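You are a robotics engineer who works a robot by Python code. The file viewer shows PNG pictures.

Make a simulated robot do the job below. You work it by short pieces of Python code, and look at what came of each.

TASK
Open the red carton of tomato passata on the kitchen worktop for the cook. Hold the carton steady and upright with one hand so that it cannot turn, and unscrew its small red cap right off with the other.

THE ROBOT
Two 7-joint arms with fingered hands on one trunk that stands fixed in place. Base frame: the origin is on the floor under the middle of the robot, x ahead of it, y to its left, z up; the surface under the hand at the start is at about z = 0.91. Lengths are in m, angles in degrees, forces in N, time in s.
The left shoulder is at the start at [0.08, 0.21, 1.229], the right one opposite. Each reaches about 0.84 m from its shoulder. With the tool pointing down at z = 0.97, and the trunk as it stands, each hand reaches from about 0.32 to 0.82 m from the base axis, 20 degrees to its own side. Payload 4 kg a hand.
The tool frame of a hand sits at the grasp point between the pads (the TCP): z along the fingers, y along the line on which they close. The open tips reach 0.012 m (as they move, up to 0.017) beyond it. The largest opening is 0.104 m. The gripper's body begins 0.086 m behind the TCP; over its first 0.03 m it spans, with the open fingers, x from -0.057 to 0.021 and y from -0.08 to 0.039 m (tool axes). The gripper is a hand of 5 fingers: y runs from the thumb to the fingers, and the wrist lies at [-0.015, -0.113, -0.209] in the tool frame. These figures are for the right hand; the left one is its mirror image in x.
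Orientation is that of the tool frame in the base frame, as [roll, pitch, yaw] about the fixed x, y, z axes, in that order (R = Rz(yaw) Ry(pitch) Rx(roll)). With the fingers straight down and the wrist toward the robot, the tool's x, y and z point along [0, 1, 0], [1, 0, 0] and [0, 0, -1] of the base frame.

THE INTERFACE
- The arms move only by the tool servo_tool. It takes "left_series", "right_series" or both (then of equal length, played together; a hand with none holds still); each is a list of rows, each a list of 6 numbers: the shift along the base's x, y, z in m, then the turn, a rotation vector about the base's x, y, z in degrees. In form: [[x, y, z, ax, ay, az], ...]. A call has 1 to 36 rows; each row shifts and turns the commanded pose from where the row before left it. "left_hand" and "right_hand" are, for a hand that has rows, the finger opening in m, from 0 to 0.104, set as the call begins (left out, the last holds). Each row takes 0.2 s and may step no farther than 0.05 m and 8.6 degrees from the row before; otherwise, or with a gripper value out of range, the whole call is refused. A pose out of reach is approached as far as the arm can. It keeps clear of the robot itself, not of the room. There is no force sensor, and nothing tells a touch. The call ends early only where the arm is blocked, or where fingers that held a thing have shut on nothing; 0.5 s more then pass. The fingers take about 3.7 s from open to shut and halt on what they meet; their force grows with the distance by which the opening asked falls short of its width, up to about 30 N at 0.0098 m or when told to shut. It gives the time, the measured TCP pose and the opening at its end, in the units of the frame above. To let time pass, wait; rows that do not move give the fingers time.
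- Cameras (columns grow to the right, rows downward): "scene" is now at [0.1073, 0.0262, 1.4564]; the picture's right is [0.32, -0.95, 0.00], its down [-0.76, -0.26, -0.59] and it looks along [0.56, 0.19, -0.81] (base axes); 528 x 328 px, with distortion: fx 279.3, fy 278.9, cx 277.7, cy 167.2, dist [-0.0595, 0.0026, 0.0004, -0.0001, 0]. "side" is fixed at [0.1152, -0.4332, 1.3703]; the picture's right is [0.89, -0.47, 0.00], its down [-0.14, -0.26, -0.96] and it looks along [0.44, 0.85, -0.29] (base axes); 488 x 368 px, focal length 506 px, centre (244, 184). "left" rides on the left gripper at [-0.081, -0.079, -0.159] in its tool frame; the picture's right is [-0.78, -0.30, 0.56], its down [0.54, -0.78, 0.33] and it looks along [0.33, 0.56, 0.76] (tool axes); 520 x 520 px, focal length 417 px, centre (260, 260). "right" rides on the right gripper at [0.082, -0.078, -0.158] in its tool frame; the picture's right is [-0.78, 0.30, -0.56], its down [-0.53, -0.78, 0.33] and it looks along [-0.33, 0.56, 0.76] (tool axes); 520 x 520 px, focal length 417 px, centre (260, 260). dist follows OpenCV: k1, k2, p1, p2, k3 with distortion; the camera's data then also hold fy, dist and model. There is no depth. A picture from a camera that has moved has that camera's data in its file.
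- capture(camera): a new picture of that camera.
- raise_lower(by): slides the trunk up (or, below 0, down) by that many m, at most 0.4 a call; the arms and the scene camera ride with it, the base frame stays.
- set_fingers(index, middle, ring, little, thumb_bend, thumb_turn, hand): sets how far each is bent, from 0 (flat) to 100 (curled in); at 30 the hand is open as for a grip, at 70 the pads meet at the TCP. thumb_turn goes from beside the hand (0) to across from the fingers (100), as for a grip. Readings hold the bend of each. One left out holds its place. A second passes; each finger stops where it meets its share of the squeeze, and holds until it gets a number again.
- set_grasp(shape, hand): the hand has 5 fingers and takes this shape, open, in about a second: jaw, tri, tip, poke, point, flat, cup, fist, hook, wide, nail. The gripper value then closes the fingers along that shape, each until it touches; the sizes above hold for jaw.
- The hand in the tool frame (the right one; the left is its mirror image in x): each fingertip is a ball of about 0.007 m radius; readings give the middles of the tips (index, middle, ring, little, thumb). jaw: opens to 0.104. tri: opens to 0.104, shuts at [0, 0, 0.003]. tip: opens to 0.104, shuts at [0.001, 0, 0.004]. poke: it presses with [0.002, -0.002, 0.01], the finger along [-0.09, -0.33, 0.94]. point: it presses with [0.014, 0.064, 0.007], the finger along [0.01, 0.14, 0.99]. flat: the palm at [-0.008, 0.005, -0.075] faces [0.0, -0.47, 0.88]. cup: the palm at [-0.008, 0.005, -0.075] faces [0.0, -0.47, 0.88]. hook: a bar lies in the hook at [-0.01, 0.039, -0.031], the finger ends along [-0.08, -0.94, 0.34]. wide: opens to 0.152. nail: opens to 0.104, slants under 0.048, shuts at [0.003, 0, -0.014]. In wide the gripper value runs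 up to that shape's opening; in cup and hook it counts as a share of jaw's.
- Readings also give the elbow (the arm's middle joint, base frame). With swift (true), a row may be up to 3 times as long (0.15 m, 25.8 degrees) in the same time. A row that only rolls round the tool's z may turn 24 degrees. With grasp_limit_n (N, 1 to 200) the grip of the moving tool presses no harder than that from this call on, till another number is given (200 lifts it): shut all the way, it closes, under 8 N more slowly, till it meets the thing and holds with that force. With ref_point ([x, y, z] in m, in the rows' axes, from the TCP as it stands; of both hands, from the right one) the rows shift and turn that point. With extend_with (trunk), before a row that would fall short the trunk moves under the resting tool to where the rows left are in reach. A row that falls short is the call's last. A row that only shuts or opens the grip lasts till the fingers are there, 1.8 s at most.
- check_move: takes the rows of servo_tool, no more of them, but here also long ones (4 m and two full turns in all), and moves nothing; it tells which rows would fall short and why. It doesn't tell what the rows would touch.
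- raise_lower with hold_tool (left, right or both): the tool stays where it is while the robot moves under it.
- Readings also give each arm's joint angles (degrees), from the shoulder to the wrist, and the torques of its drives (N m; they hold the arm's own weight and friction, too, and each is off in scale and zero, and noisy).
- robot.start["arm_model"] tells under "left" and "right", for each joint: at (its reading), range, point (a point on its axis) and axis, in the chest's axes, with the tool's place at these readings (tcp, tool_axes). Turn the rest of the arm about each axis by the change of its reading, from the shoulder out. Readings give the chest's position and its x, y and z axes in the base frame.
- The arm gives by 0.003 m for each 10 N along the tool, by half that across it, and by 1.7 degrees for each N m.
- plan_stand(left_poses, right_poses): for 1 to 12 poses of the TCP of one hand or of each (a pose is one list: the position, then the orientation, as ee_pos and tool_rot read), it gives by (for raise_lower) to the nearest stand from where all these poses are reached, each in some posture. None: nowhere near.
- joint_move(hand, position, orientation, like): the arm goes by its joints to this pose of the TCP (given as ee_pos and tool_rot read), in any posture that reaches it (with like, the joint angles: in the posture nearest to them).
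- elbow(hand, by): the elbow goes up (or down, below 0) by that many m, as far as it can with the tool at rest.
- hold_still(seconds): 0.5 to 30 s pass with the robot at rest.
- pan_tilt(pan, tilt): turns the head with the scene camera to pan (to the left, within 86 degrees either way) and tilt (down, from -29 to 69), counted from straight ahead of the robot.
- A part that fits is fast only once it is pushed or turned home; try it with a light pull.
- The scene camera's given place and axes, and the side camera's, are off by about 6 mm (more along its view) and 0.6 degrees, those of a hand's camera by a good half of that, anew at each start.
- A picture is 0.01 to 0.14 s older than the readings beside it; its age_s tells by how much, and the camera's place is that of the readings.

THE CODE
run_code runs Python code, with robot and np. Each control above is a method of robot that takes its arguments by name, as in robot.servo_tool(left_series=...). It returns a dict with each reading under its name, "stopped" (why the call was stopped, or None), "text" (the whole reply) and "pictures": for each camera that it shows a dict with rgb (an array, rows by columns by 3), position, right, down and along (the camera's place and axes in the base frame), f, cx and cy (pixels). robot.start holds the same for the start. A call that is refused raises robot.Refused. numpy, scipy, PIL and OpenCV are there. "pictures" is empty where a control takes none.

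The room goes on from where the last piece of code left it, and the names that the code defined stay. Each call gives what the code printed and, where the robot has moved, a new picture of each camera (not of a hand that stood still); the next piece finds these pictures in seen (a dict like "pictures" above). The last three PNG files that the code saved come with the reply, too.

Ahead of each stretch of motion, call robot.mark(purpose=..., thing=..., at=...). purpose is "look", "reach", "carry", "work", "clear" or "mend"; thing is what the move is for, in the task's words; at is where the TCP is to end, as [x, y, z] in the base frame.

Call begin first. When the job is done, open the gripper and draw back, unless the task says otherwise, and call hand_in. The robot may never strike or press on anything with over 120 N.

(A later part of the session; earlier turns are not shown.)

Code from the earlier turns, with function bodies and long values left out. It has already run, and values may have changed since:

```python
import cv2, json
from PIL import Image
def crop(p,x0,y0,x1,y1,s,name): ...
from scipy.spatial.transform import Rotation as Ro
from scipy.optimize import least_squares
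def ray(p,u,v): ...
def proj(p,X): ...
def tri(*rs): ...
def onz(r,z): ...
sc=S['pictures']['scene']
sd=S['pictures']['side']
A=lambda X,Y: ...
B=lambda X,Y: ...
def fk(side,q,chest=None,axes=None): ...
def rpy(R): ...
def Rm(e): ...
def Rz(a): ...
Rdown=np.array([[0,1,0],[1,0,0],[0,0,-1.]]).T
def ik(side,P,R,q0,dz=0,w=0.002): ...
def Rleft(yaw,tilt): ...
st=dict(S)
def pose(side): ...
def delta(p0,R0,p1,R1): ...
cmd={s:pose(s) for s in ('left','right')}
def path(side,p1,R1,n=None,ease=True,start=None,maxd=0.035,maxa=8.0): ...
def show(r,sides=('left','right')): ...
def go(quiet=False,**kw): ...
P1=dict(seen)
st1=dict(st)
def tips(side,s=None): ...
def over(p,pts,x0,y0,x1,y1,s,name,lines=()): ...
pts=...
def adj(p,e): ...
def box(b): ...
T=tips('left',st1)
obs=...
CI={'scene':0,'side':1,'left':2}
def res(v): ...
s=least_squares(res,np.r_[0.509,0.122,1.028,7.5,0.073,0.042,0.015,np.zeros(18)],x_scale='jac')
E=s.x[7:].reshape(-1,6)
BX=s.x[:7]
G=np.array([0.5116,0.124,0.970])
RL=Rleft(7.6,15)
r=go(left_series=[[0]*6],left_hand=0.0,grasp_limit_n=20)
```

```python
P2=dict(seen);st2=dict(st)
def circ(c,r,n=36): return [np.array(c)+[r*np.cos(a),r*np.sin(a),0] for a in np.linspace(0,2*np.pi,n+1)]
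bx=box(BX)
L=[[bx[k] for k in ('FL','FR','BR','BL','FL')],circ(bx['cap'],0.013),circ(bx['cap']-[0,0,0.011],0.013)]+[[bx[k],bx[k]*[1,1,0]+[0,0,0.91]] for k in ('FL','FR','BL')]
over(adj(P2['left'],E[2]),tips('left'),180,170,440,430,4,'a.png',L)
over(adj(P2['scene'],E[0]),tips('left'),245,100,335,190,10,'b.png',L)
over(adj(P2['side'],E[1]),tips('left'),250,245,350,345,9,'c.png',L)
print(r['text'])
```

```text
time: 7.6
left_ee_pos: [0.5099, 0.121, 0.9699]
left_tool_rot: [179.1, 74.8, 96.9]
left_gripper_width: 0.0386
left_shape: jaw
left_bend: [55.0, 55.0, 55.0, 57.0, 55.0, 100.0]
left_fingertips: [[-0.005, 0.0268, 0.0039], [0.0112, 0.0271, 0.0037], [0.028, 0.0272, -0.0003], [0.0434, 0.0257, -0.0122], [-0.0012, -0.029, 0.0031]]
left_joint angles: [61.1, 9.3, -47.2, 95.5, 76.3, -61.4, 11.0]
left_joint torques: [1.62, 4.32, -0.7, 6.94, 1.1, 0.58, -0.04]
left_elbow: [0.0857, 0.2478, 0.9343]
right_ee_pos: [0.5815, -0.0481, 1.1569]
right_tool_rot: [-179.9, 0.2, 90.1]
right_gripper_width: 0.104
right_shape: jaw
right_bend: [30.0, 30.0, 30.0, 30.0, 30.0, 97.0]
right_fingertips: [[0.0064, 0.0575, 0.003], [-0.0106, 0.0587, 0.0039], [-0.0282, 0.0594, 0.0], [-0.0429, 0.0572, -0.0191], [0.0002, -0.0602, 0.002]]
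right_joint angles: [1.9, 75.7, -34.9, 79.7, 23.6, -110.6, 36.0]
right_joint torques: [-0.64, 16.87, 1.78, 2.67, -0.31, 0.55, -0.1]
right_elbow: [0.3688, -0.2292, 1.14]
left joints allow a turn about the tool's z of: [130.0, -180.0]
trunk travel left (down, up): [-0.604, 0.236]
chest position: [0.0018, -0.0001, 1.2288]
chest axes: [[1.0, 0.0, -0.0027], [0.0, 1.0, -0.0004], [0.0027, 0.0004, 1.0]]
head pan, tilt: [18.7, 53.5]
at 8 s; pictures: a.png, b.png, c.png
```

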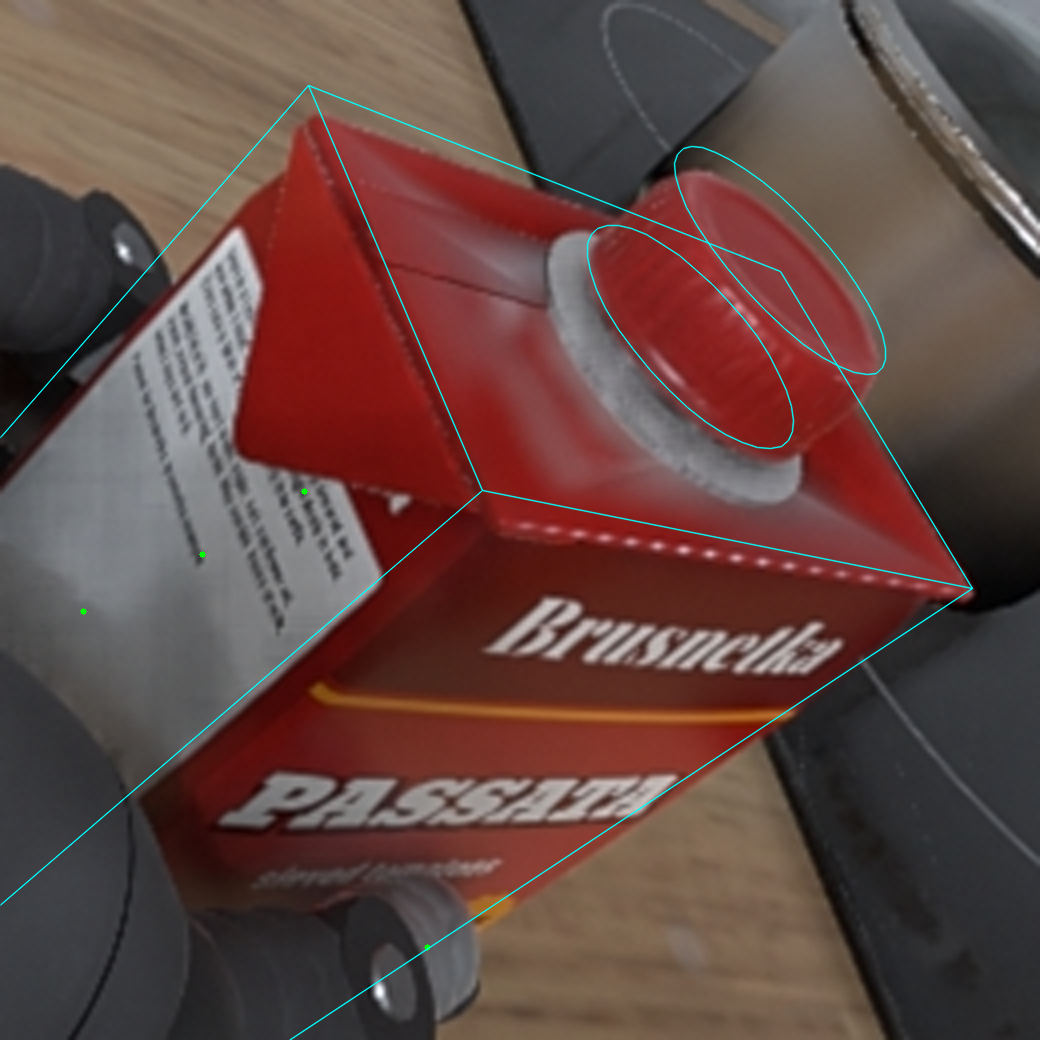

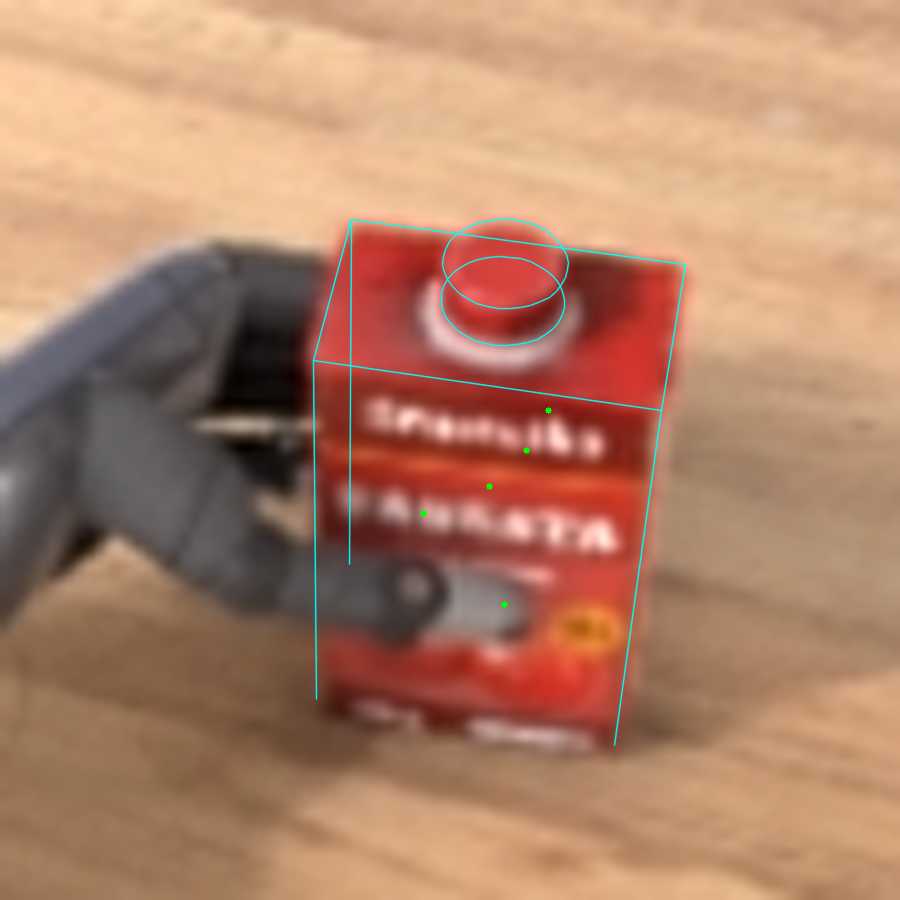

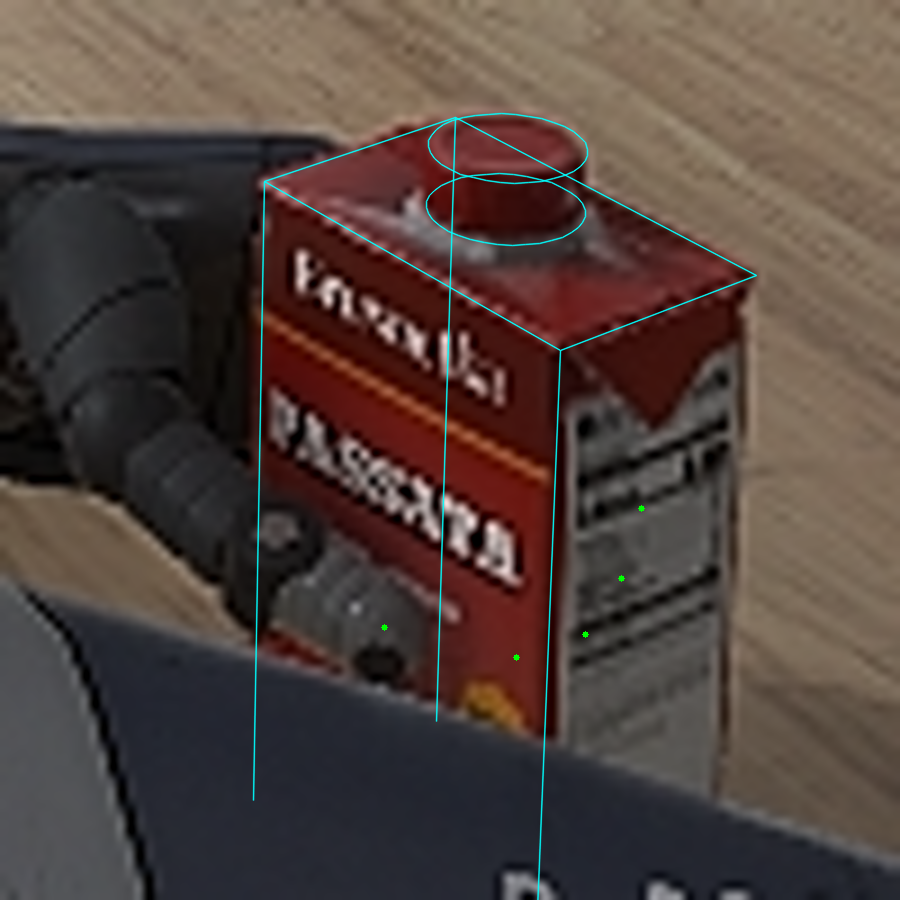

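```python
C=np.array([0.5097,0.125,1.0425])
robot.mark(purpose='reach',thing='small red cap',at=C.tolist())
r=robot.set_grasp(shape='tri',hand='right');st.update(r);show(r,['right'])
r=go(right_series=path('right',C+[0,0,0.03],Rz(-50)@Rdown,n=11),right_hand=0.044)
print(r['text'])
```

```text
t 8.5 stopped None chest [0.0018, -0.0002, 1.2288]
  right ee_pos [0.5814, -0.0481, 1.1569]
  right tool_rot [-179.9, 0.2, 90.1]
  right gripper_width 0.1024
  right bend [31.0, 30.0, 93.0, 92.0, 30.0, 97.0]
  right fingertips [[0.0082, 0.0578, 0.0039], [-0.0092, 0.0587, 0.004], [-0.0243, -0.0078, -0.0509], [-0.0361, -0.0095, -0.0551], [0.0002, -0.0602, 0.002]]
  right joint angles [1.9, 75.7, -35.0, 79.7, 23.6, -110.7, 36.0]
  right joint torques [-0.68, 16.99, 2.45, 2.86, -0.27, 0.5, -0.16]
  right elbow [0.3688, -0.2292, 1.14]
t 11.7 stopped None chest [0.0028, 0.002, 1.2273]
  right ee_pos [0.5075, 0.1222, 1.0734]
  right tool_rot [179.8, -0.2, 39.7]
  right gripper_width 0.0441
  right bend [53.0, 53.0, 95.0, 96.0, 52.0, 100.0]
  right fingertips [[0.0088, 0.0292, 0.0041], [-0.0092, 0.0283, 0.0038], [-0.0247, -0.0071, -0.0546], [-0.0357, -0.008, -0.0622], [-0.0001, -0.0296, 0.0025]]
  right joint angles [-27.1, 93.6, -83.4, 46.5, 54.1, -115.7, 113.8]
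  right joint torques [-0.11, 18.3, 1.96, 1.17, -0.52, -0.39, -0.16]
  right elbow [0.3558, -0.0894, 1.2463]
time: 11.7
left_ee_pos: [0.5099, 0.1214, 0.97]
left_tool_rot: [179.4, 74.9, 97.2]
left_gripper_width: 0.038
left_shape: jaw
left_bend: [55.0, 55.0, 55.0, 57.0, 55.0, 100.0]
left_fingertips: [[-0.005, 0.0268, 0.0039], [0.0112, 0.0271, 0.0037], [0.0266, 0.0269, 0.0002], [0.0434, 0.0257, -0.0122], [0.0006, -0.0287, 0.0032]]
left_joint angles: [63.1, 9.9, -49.8, 95.7, 76.6, -60.9, 11.6]
left_joint torques: [2.14, 3.42, -0.75, 6.37, 0.67, 0.62, -0.05]
left_elbow: [0.0853, 0.2497, 0.9297]
right_ee_pos: [0.5075, 0.1222, 1.0734]
right_tool_rot: [179.8, -0.2, 39.7]
right_gripper_width: 0.0441
right_shape: tri
right_bend: [53.0, 53.0, 95.0, 96.0, 52.0, 100.0]
right_fingertips: [[0.0088, 0.0292, 0.0041], [-0.0092, 0.0283, 0.0038], [-0.0247, -0.0071, -0.0546], [-0.0357, -0.008, -0.0622], [-0.0001, -0.0296, 0.0025]]
right_joint angles: [-27.1, 93.6, -83.4, 46.5, 54.1, -115.7, 113.8]
right_joint torques: [-0.11, 18.3, 1.96, 1.17, -0.52, -0.39, -0.16]
right_elbow: [0.3558, -0.0894, 1.2463]
right joints allow a turn about the tool's z of: [20.0, -190.0]
trunk travel left (down, up): [-0.604, 0.236]
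chest position: [0.0028, 0.002, 1.2273]
chest axes: [[1.0, 0.0, -0.0024], [0.0, 1.0, -0.0009], [0.0024, 0.0009, 1.0]]
head pan, tilt: [18.7, 53.5]
at 12 s; pictures: scene, right, side
```

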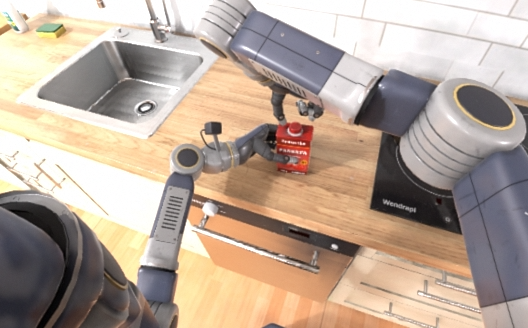

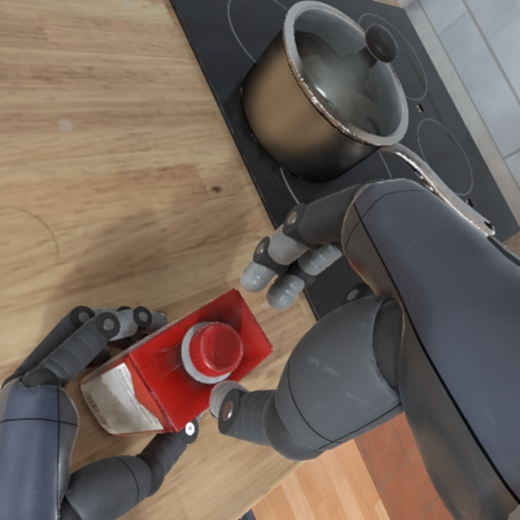

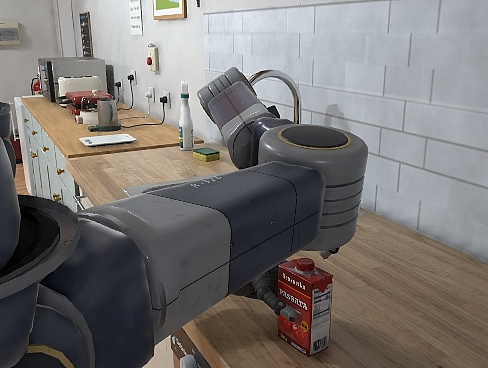

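```python
P3=dict(seen);P3['left']=robot.capture(camera='left')['pictures']['left'];st3=dict(st)
BX2=BX.copy();BX2[:2]=[0.5095,0.125]
def model(b):
    bx=box(b)
    return [[bx[k] for k in ('FL','FR','BR','BL','FL')],circ(bx['cap'],0.0125),circ(bx['cap']-[0,0,0.011],0.0125)]+[[bx[k],bx[k]*[1,1,0]+[0,0,0.91]] for k in ('FL','FR','BL')]
over(adj(P3['left'],E[2]),tips('right'),240,110,520,390,3.5,'a.png',model(BX2))
over(P3['right'],list(tips('right'))+list(tips('left')),100,230,350,460,4,'b.png',model(BX2))
over(adj(P3['scene'],E[0]),tips('right'),245,80,335,180,10,'c.png',model(BX2))
```

```text
at 12 s; pictures: a.png, b.png, c.png
```

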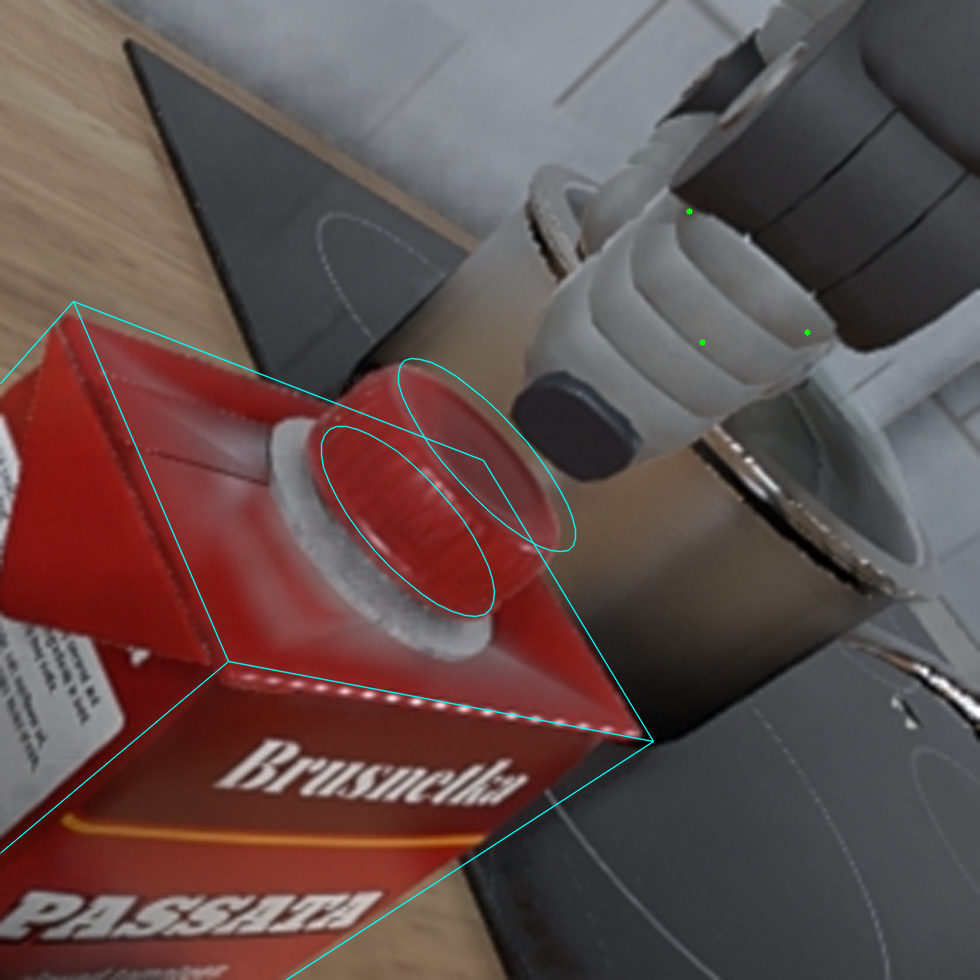

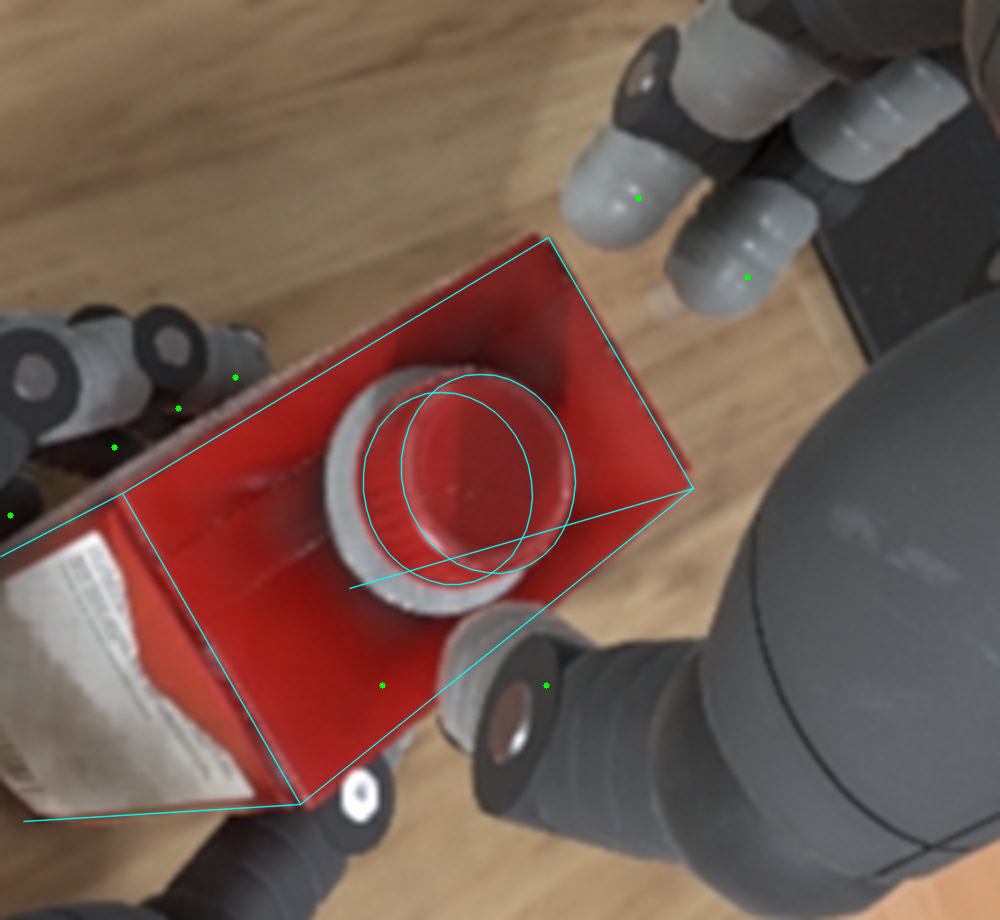

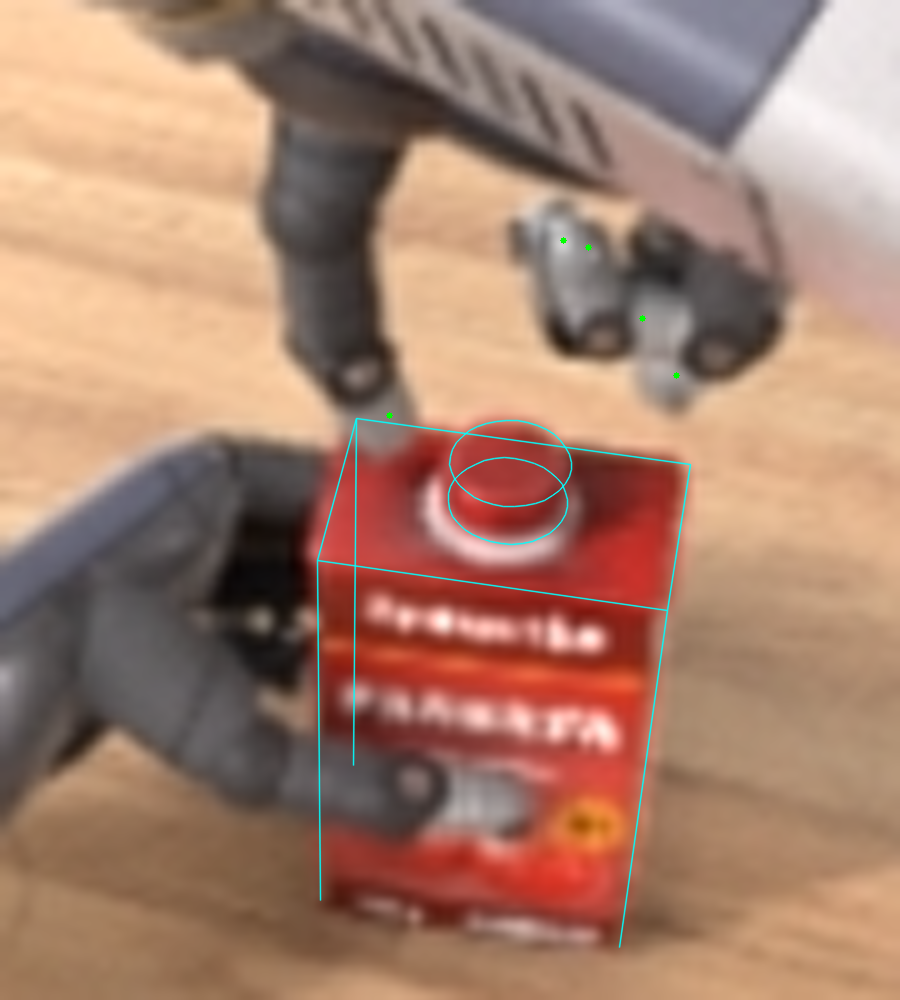

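```python
# unknowns: box(7), cams 4x6, right-hand offset(3), carton shift on gripping(2)
O=[]
for c,p,n,uv,s_ in obs: O.append((c,p,n,uv,s_,'old'))
cl=lambda a:(240+a[0]/3.5,110+a[1]/3.5); cr=lambda a:(100+a[0]/4,230+a[1]/4); cs=lambda a:(245+a[0]/10,80+a[1]/10)
for n,a in [('BL',(62,312)),('FL',(226,680)),('FR',(644,738)),('cap',(472,458))]: O.append(('left',P3['left'],n,cl(a),1.0,'new'))
for n,a in [('BL',(114,495)),('FL',(303,812)),('BR',(535,232)),('FR',(694,472)),('cap',(486,463))]: O.append(('right',P3['right'],n,cr(a),1.0,'new'))
TR=tips('right',st3)
for i,a,s_ in [(0,(611,199),1.5),(1,(719,265),1.5),(4,(510,675),3)]: O.append(('right',P3['right'],TR[i],cr(a),s_,'R'))
O.append(('left',P3['left'],TR[4],cl((628,372)),5,'R'))
O.append(('left',P3['left'],TR[0],cl((640,225)),5,'R'))
O.append(('scene',P3['scene'],TR[4],cs((382,422)),1,'R'))
O.append(('scene',P3['scene'],TR[1],cs((668,380)),1,'R'))
CI4={'scene':0,'side':1,'left':2,'right':3}
def res4(v):
    b=v[:7];E=v[7:31].reshape(-1,6);dR=v[31:34];sh=v[34:36];o=[]
    b2=b.copy();b2[:2]+=sh;bo,bn=box(b),box(b2)
    for c,p,n,uv,s,k in O:
        X=(bo if k=='old' else bn)[n] if isinstance(n,str) else (n+dR if k=='R' else n)
        q=adj(p,E[CI4[c]])
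        if c=='right': q['position']=q['position']+dR
        o+=list((proj(q,X)[0]-uv)/s)
    for c,i in CI4.items():
        o+=list(E[i]/((1 if i<2 else 0.6)*np.array([.004,.004,.007,.4,.4,.4])))
    return np.r_[o,dR/0.003,sh/0.0015]
s=least_squares(res4,np.r_[BX,np.zeros(29)],x_scale='jac')
print(s.x[:7],s.x[31:]);print(s.x[7:31].reshape(-1,6));print(s.fun.round(1))
E4=s.x[7:31].reshape(-1,6);dR=s.x[31:34];BX3=s.x[:7].copy();BX3[:2]+=s.x[34:36]
print('cap top in right-hand readings',box(BX3)['cap']-dR,'cmd',cmd['right'][0],'read',st['right_ee_pos'])
```

```text
[0.5115 0.1257 1.03   8.6275 0.0728 0.0431 0.0143] [ 0.0007  0.0018 -0.0031 -0.0025  0.0003]
[[-0.001  -0.0024  0.001   0.3121 -0.0836 -0.0414]
 [-0.0003 -0.0008 -0.0032  0.1799 -0.0897  0.033 ]
 [ 0.003  -0.0036 -0.0008 -0.0566 -0.1445 -0.0733]
 [ 0.0029  0.0005 -0.0007 -0.0822  0.1704  0.2176]]
[ 0.3  0.8 -0.6 -0.4 -0.3  0.1  0.1  0.4 -0.1 -0.3  0.4 -0.7 -0.2 -0.3  0.2 -0.5  0.1  0.8 -0.8  2.2  1.3  1.3 -0.  -1.6 -1.6 -1.  -0.2 -0.6  0.4  0.2  0.
 -0.5  0.2 -0.1 -0.2 -0.6  0.2 -0.4 -0.8 -1.2  0.3  0.7  1.3 -0.  -0.1 -0.2 -0.3 -1.1  1.1 -1.2 -0.6  2.   0.   0.9 -0.1 -1.1  0.2  0.9  0.5  0.2  0.4 -0.3
  0.3  0.3 -0.2  0.1 -0.2  0.5 -0.2 -0.6  0.1  0.8 -0.2 -0.1 -0.1 -0.2 -0.5  0.4 -0.2  0.1  1.3 -1.5 -0.2 -0.2 -0.6 -0.3  1.2  0.2 -0.2 -0.3  0.7  0.9  0.2
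  0.6 -1.  -1.6  0.2]
cap top in right-hand readings [0.5083 0.1242 1.0474] cmd [0.5097 0.125  1.0725] read [0.5075, 0.1222, 1.0734]
at 12 s; pictures: none, as the robot has not moved
```

```python
C=np.array([0.5083,0.1242,1.0452])
robot.mark(purpose='reach',thing='small red cap',at=C.tolist())
d=C-np.array(st['right_ee_pos'])
r=go(right_series=path('right',cmd['right'][0]+d,cmd['right'][1],n=4))
def look():
    P={c:robot.capture(camera=c)['pictures'][c] for c in ('left','right','side')}
    over(adj(P['left'],E4[2]),[],220,130,480,390,3.5,'a.png')
    over(P['right'],[],150,210,370,430,4,'b.png')
    over(P['side'],[],255,225,355,360,7,'c.png')
    return P
P4=look()
```

```text
t 12.9 stopped None chest [0.0028, 0.002, 1.2273]
  right ee_pos [0.5091, 0.1258, 1.0442]
  right tool_rot [179.8, -0.1, 39.7]
  right gripper_width 0.0441
  right bend [53.0, 53.0, 95.0, 96.0, 52.0, 100.0]
  right fingertips [[0.0088, 0.0292, 0.0041], [-0.0092, 0.0283, 0.0038], [-0.0247, -0.0071, -0.0546], [-0.0357, -0.008, -0.0622], [-0.0001, -0.0296, 0.0025]]
  right joint angles [-27.5, 90.6, -83.8, 46.1, 52.6, -113.6, 115.1]
  right joint torques [-0.7, 18.56, 2.08, 0.56, -0.51, -0.34, -0.17]
  right elbow [0.3577, -0.0916, 1.2277]
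at 13 s; pictures: scene, right, side, a.png, b.png, c.png
```

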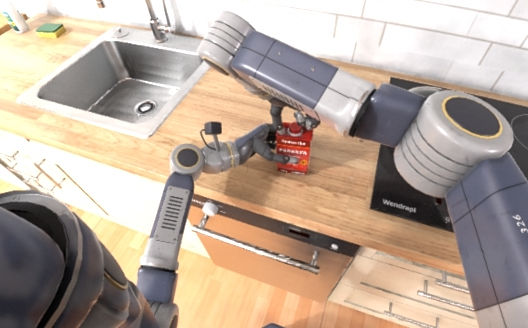

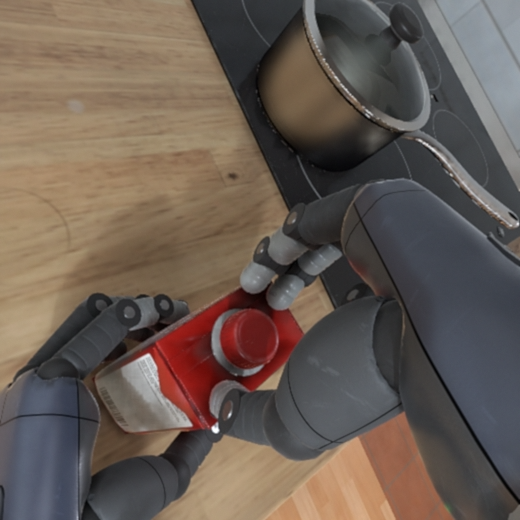

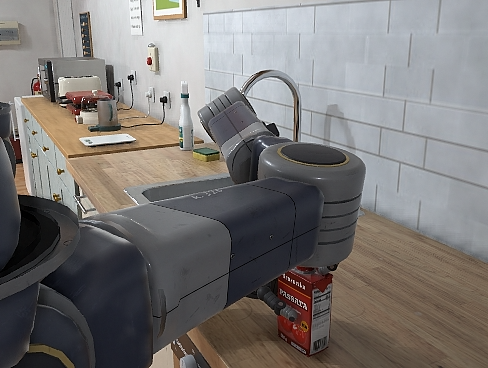

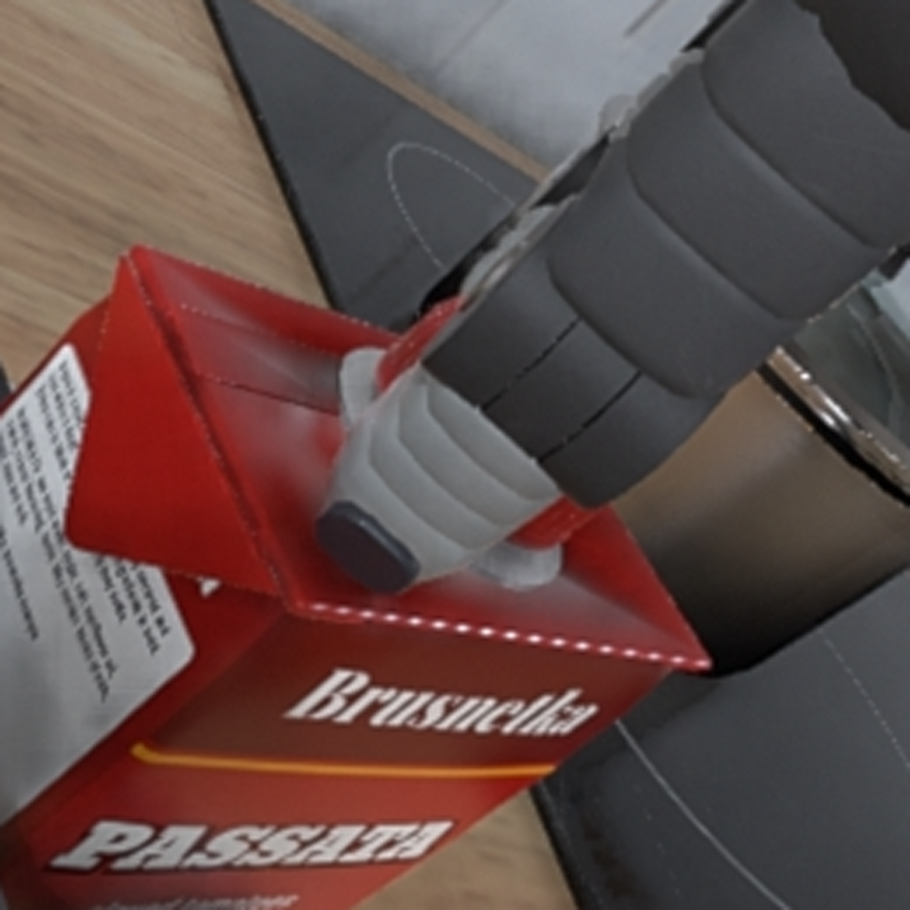

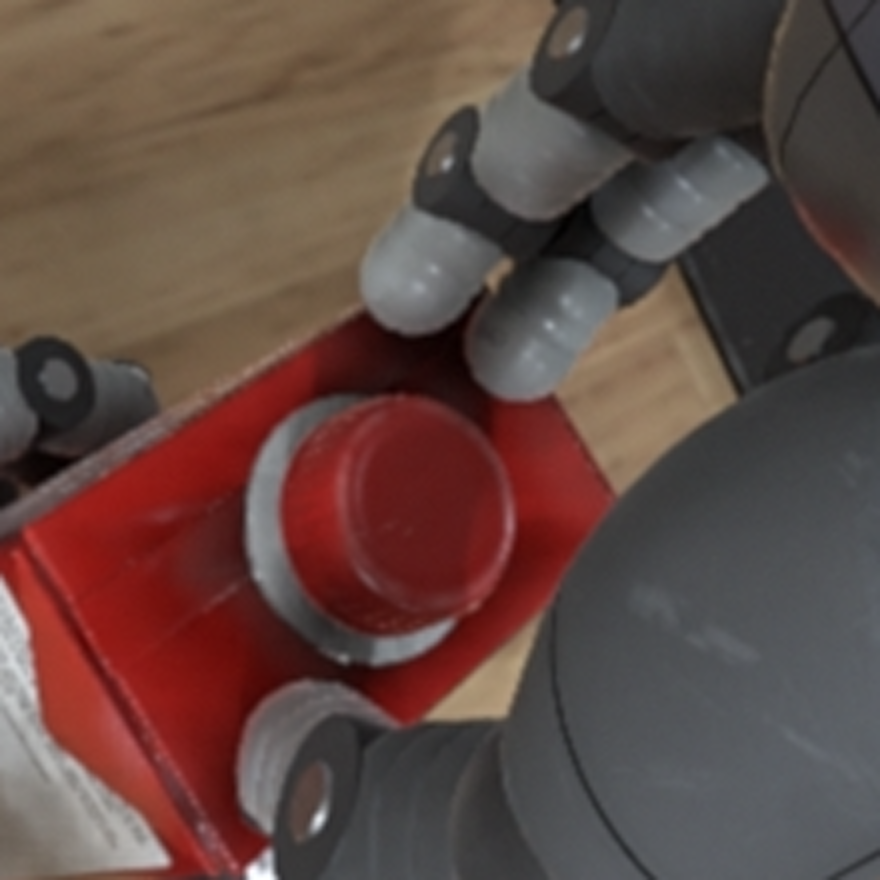

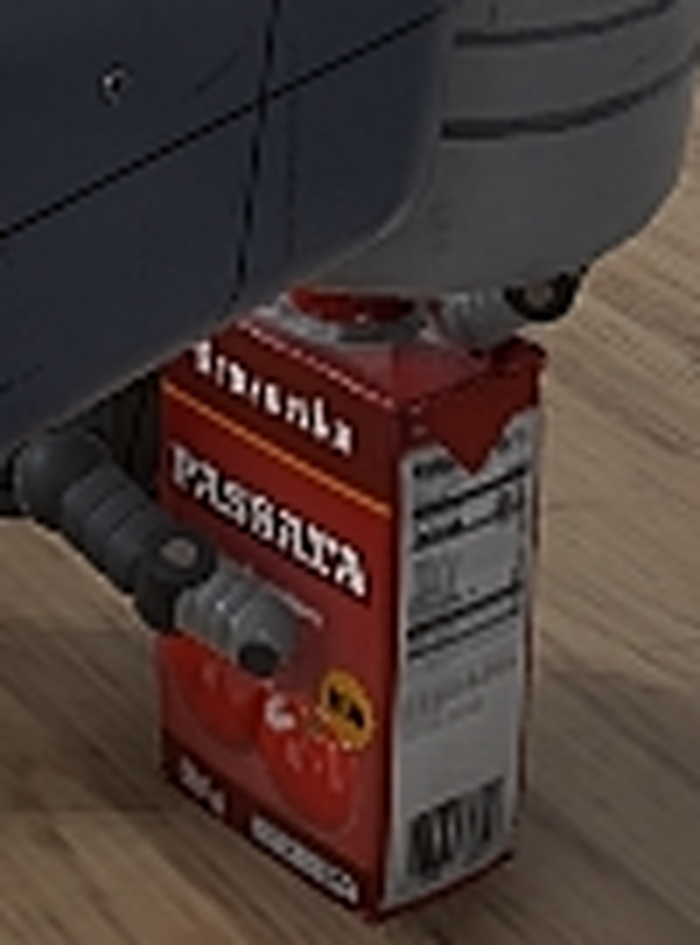

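```python
r=go(right_series=[[-0.0003,-0.0006,0.0014,0,0,0]]+[[0]*6]*5,right_hand=0.0,grasp_limit_n=25)
show(r,['left'])
P5=look();st5=dict(st)
```

```text
t 14.6 stopped None chest [0.003, 0.0022, 1.2273]
  right ee_pos [0.5078, 0.1257, 1.0457]
  right tool_rot [179.8, 0.0, 39.9]
  right gripper_width 0.0198
  right bend [64.0, 64.0, 98.0, 99.0, 61.0, 100.0]
  right fingertips [[0.0093, 0.0165, 0.0046], [-0.0103, 0.0153, 0.0027], [-0.0254, -0.0071, -0.059], [-0.0367, -0.008, -0.0652], [0.0004, -0.0176, 0.0016]]
  right joint angles [-27.3, 90.6, -83.6, 46.6, 52.7, -113.8, 115.2]
  right joint torques [-0.95, 18.95, 1.81, 1.75, -0.6, -0.33, -0.09]
  right elbow [0.3582, -0.0901, 1.2321]
t 14.6 stopped None chest [0.003, 0.0022, 1.2273]
  left ee_pos [0.5101, 0.1223, 0.9699]
  left tool_rot [179.4, 74.9, 97.2]
  left gripper_width 0.0372
  left bend [55.0, 55.0, 55.0, 57.0, 55.0, 100.0]
  left fingertips [[-0.0062, 0.0263, 0.0042], [0.0112, 0.0271, 0.0037], [0.0282, 0.0267, 0.0003], [0.0434, 0.0257, -0.0122], [-0.0002, -0.0298, 0.0037]]
  left joint angles [63.1, 9.9, -49.7, 95.8, 76.6, -60.9, 11.6]
  left joint torques [1.6, 4.12, -0.43, 6.41, 0.65, 0.53, -0.01]
  left elbow [0.0853, 0.2497, 0.9297]
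at 15 s; pictures: scene, right, side, a.png, b.png, c.png
```

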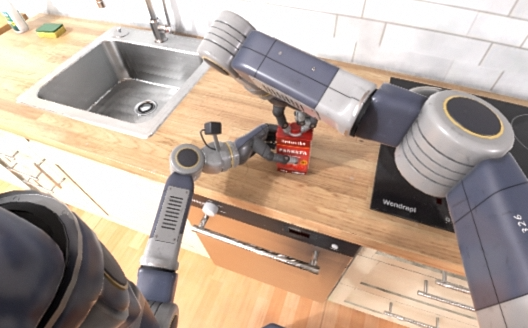

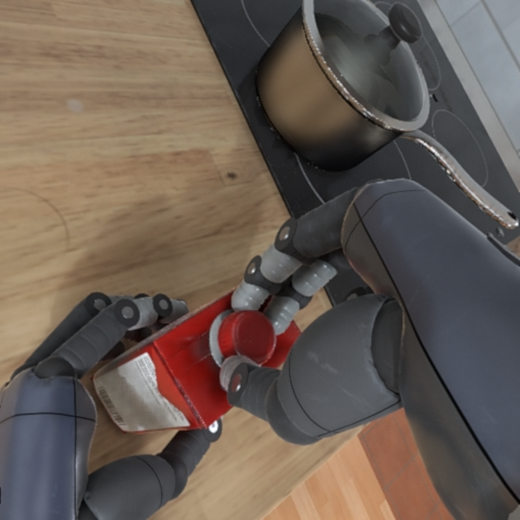

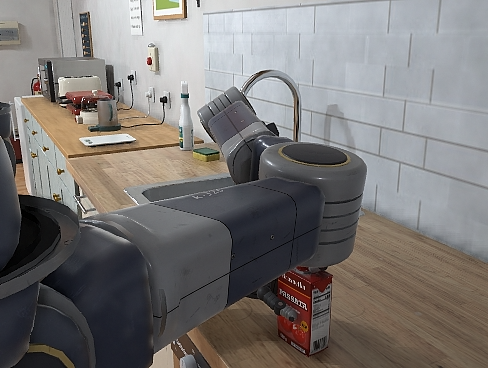

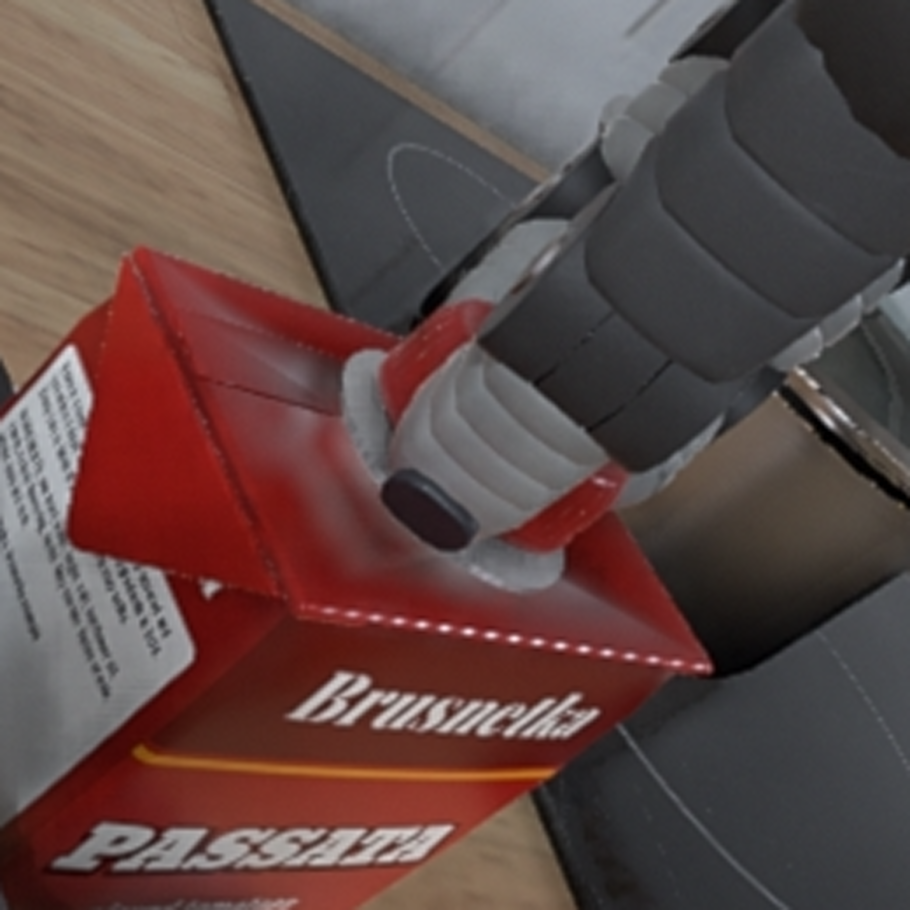

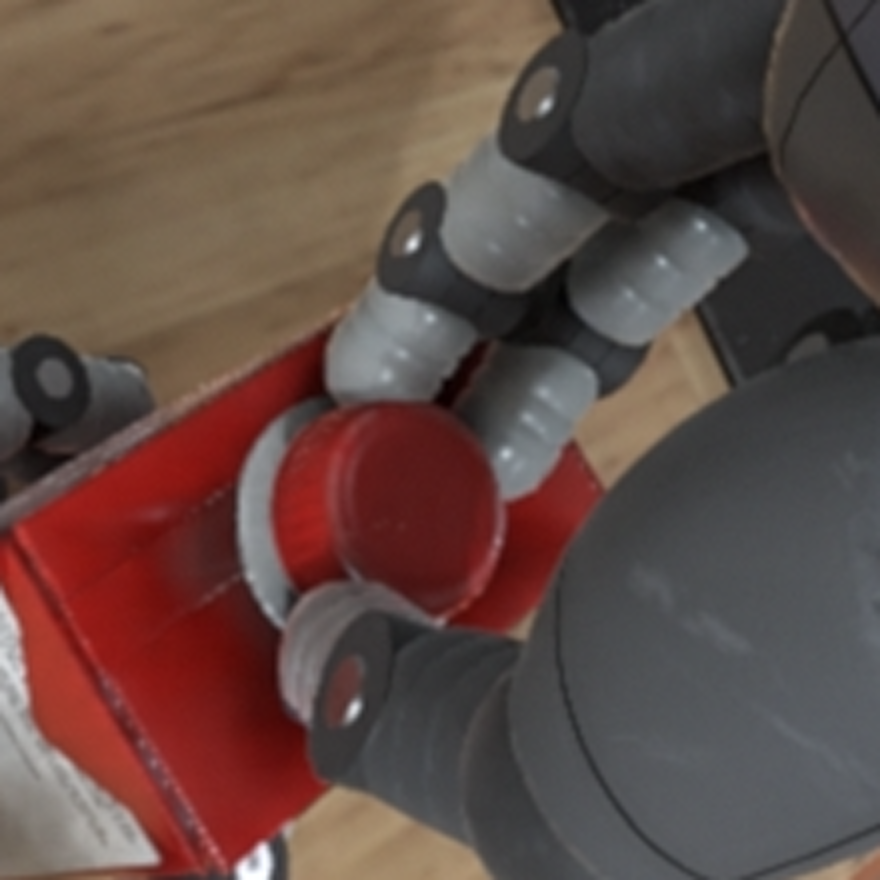

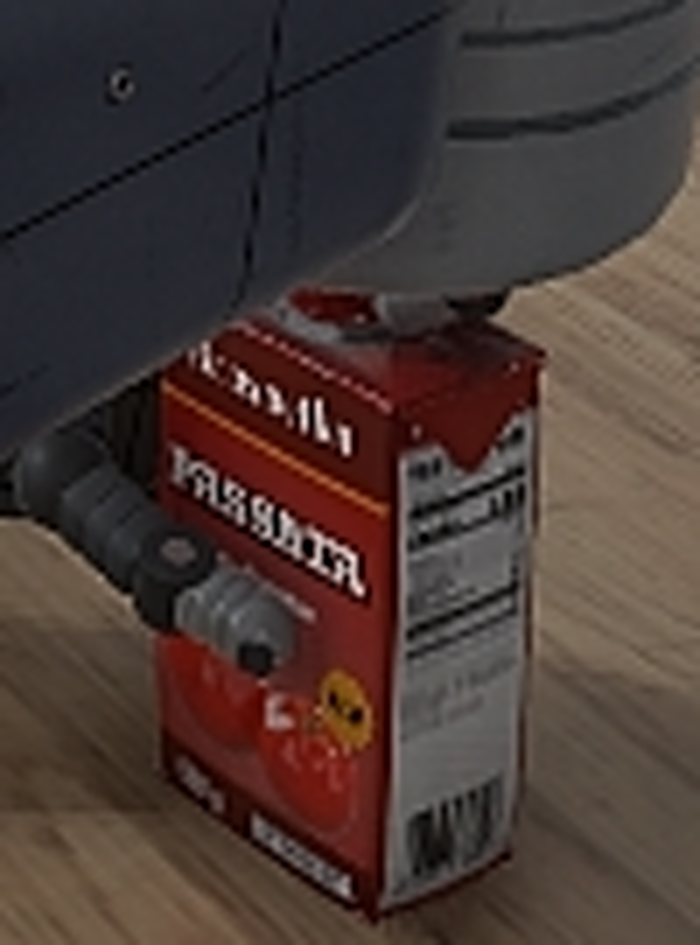

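```python
robot.mark(purpose='work',thing='small red cap',at=(C+[0,0,0.002]).tolist())
def turn(deg,step=7.5,pitch=0.003,shift=(0,0,0)):
    n=int(np.ceil(abs(deg)/step))+1;w=np.ones(n);w[0]=w[-1]=0.5;w/=w.sum()
    return [[shift[0]*x,shift[1]*x,(shift[2]+pitch*deg/360)*x,0,0,deg*x] for x in w]
r=go(right_series=turn(60,6))
show(r,['left'])
P6=look();st6=dict(st)
```

```text
t 17.3 stopped None chest [0.0022, 0.0003, 1.2277]
  right ee_pos [0.5103, 0.1243, 1.0477]
  right tool_rot [179.6, 0.1, 99.9]
  right gripper_width 0.0132
  right bend [71.0, 70.0, 100.0, 100.0, 65.0, 100.0]
  right fingertips [[0.0072, 0.006, 0.0016], [-0.0079, 0.0098, 0.0016], [-0.025, -0.0043, -0.0659], [-0.0372, -0.0061, -0.0707], [-0.0103, 0.0007, -0.0048]]
  right joint angles [-4.0, 90.0, -84.2, 79.0, 53.1, -84.5, 73.0]
  right joint torques [-2.76, 16.95, 4.25, 2.36, 0.01, 0.4, -0.22]
  right elbow [0.3825, -0.2097, 1.2236]
t 17.3 stopped None chest [0.0022, 0.0003, 1.2277]
  left ee_pos [0.5074, 0.1221, 0.9721]
  left tool_rot [178.5, 75.0, 96.4]
  left gripper_width 0.0366
  left bend [58.0, 57.0, 57.0, 58.0, 55.0, 100.0]
  left fingertips [[-0.0059, 0.023, 0.0035], [0.0104, 0.0251, 0.0033], [0.0264, 0.0252, -0.0002], [0.042, 0.0237, -0.0114], [0.0017, -0.033, 0.0026]]
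  left joint angles [63.5, 9.3, -49.7, 96.1, 76.4, -61.1, 11.4]
  left joint torques [1.99, 3.31, -1.09, 3.39, -0.38, 0.98, -0.08]
  left elbow [0.0799, 0.2503, 0.9298]
at 17 s; pictures: scene, right, side, a.png, b.png, c.png
```

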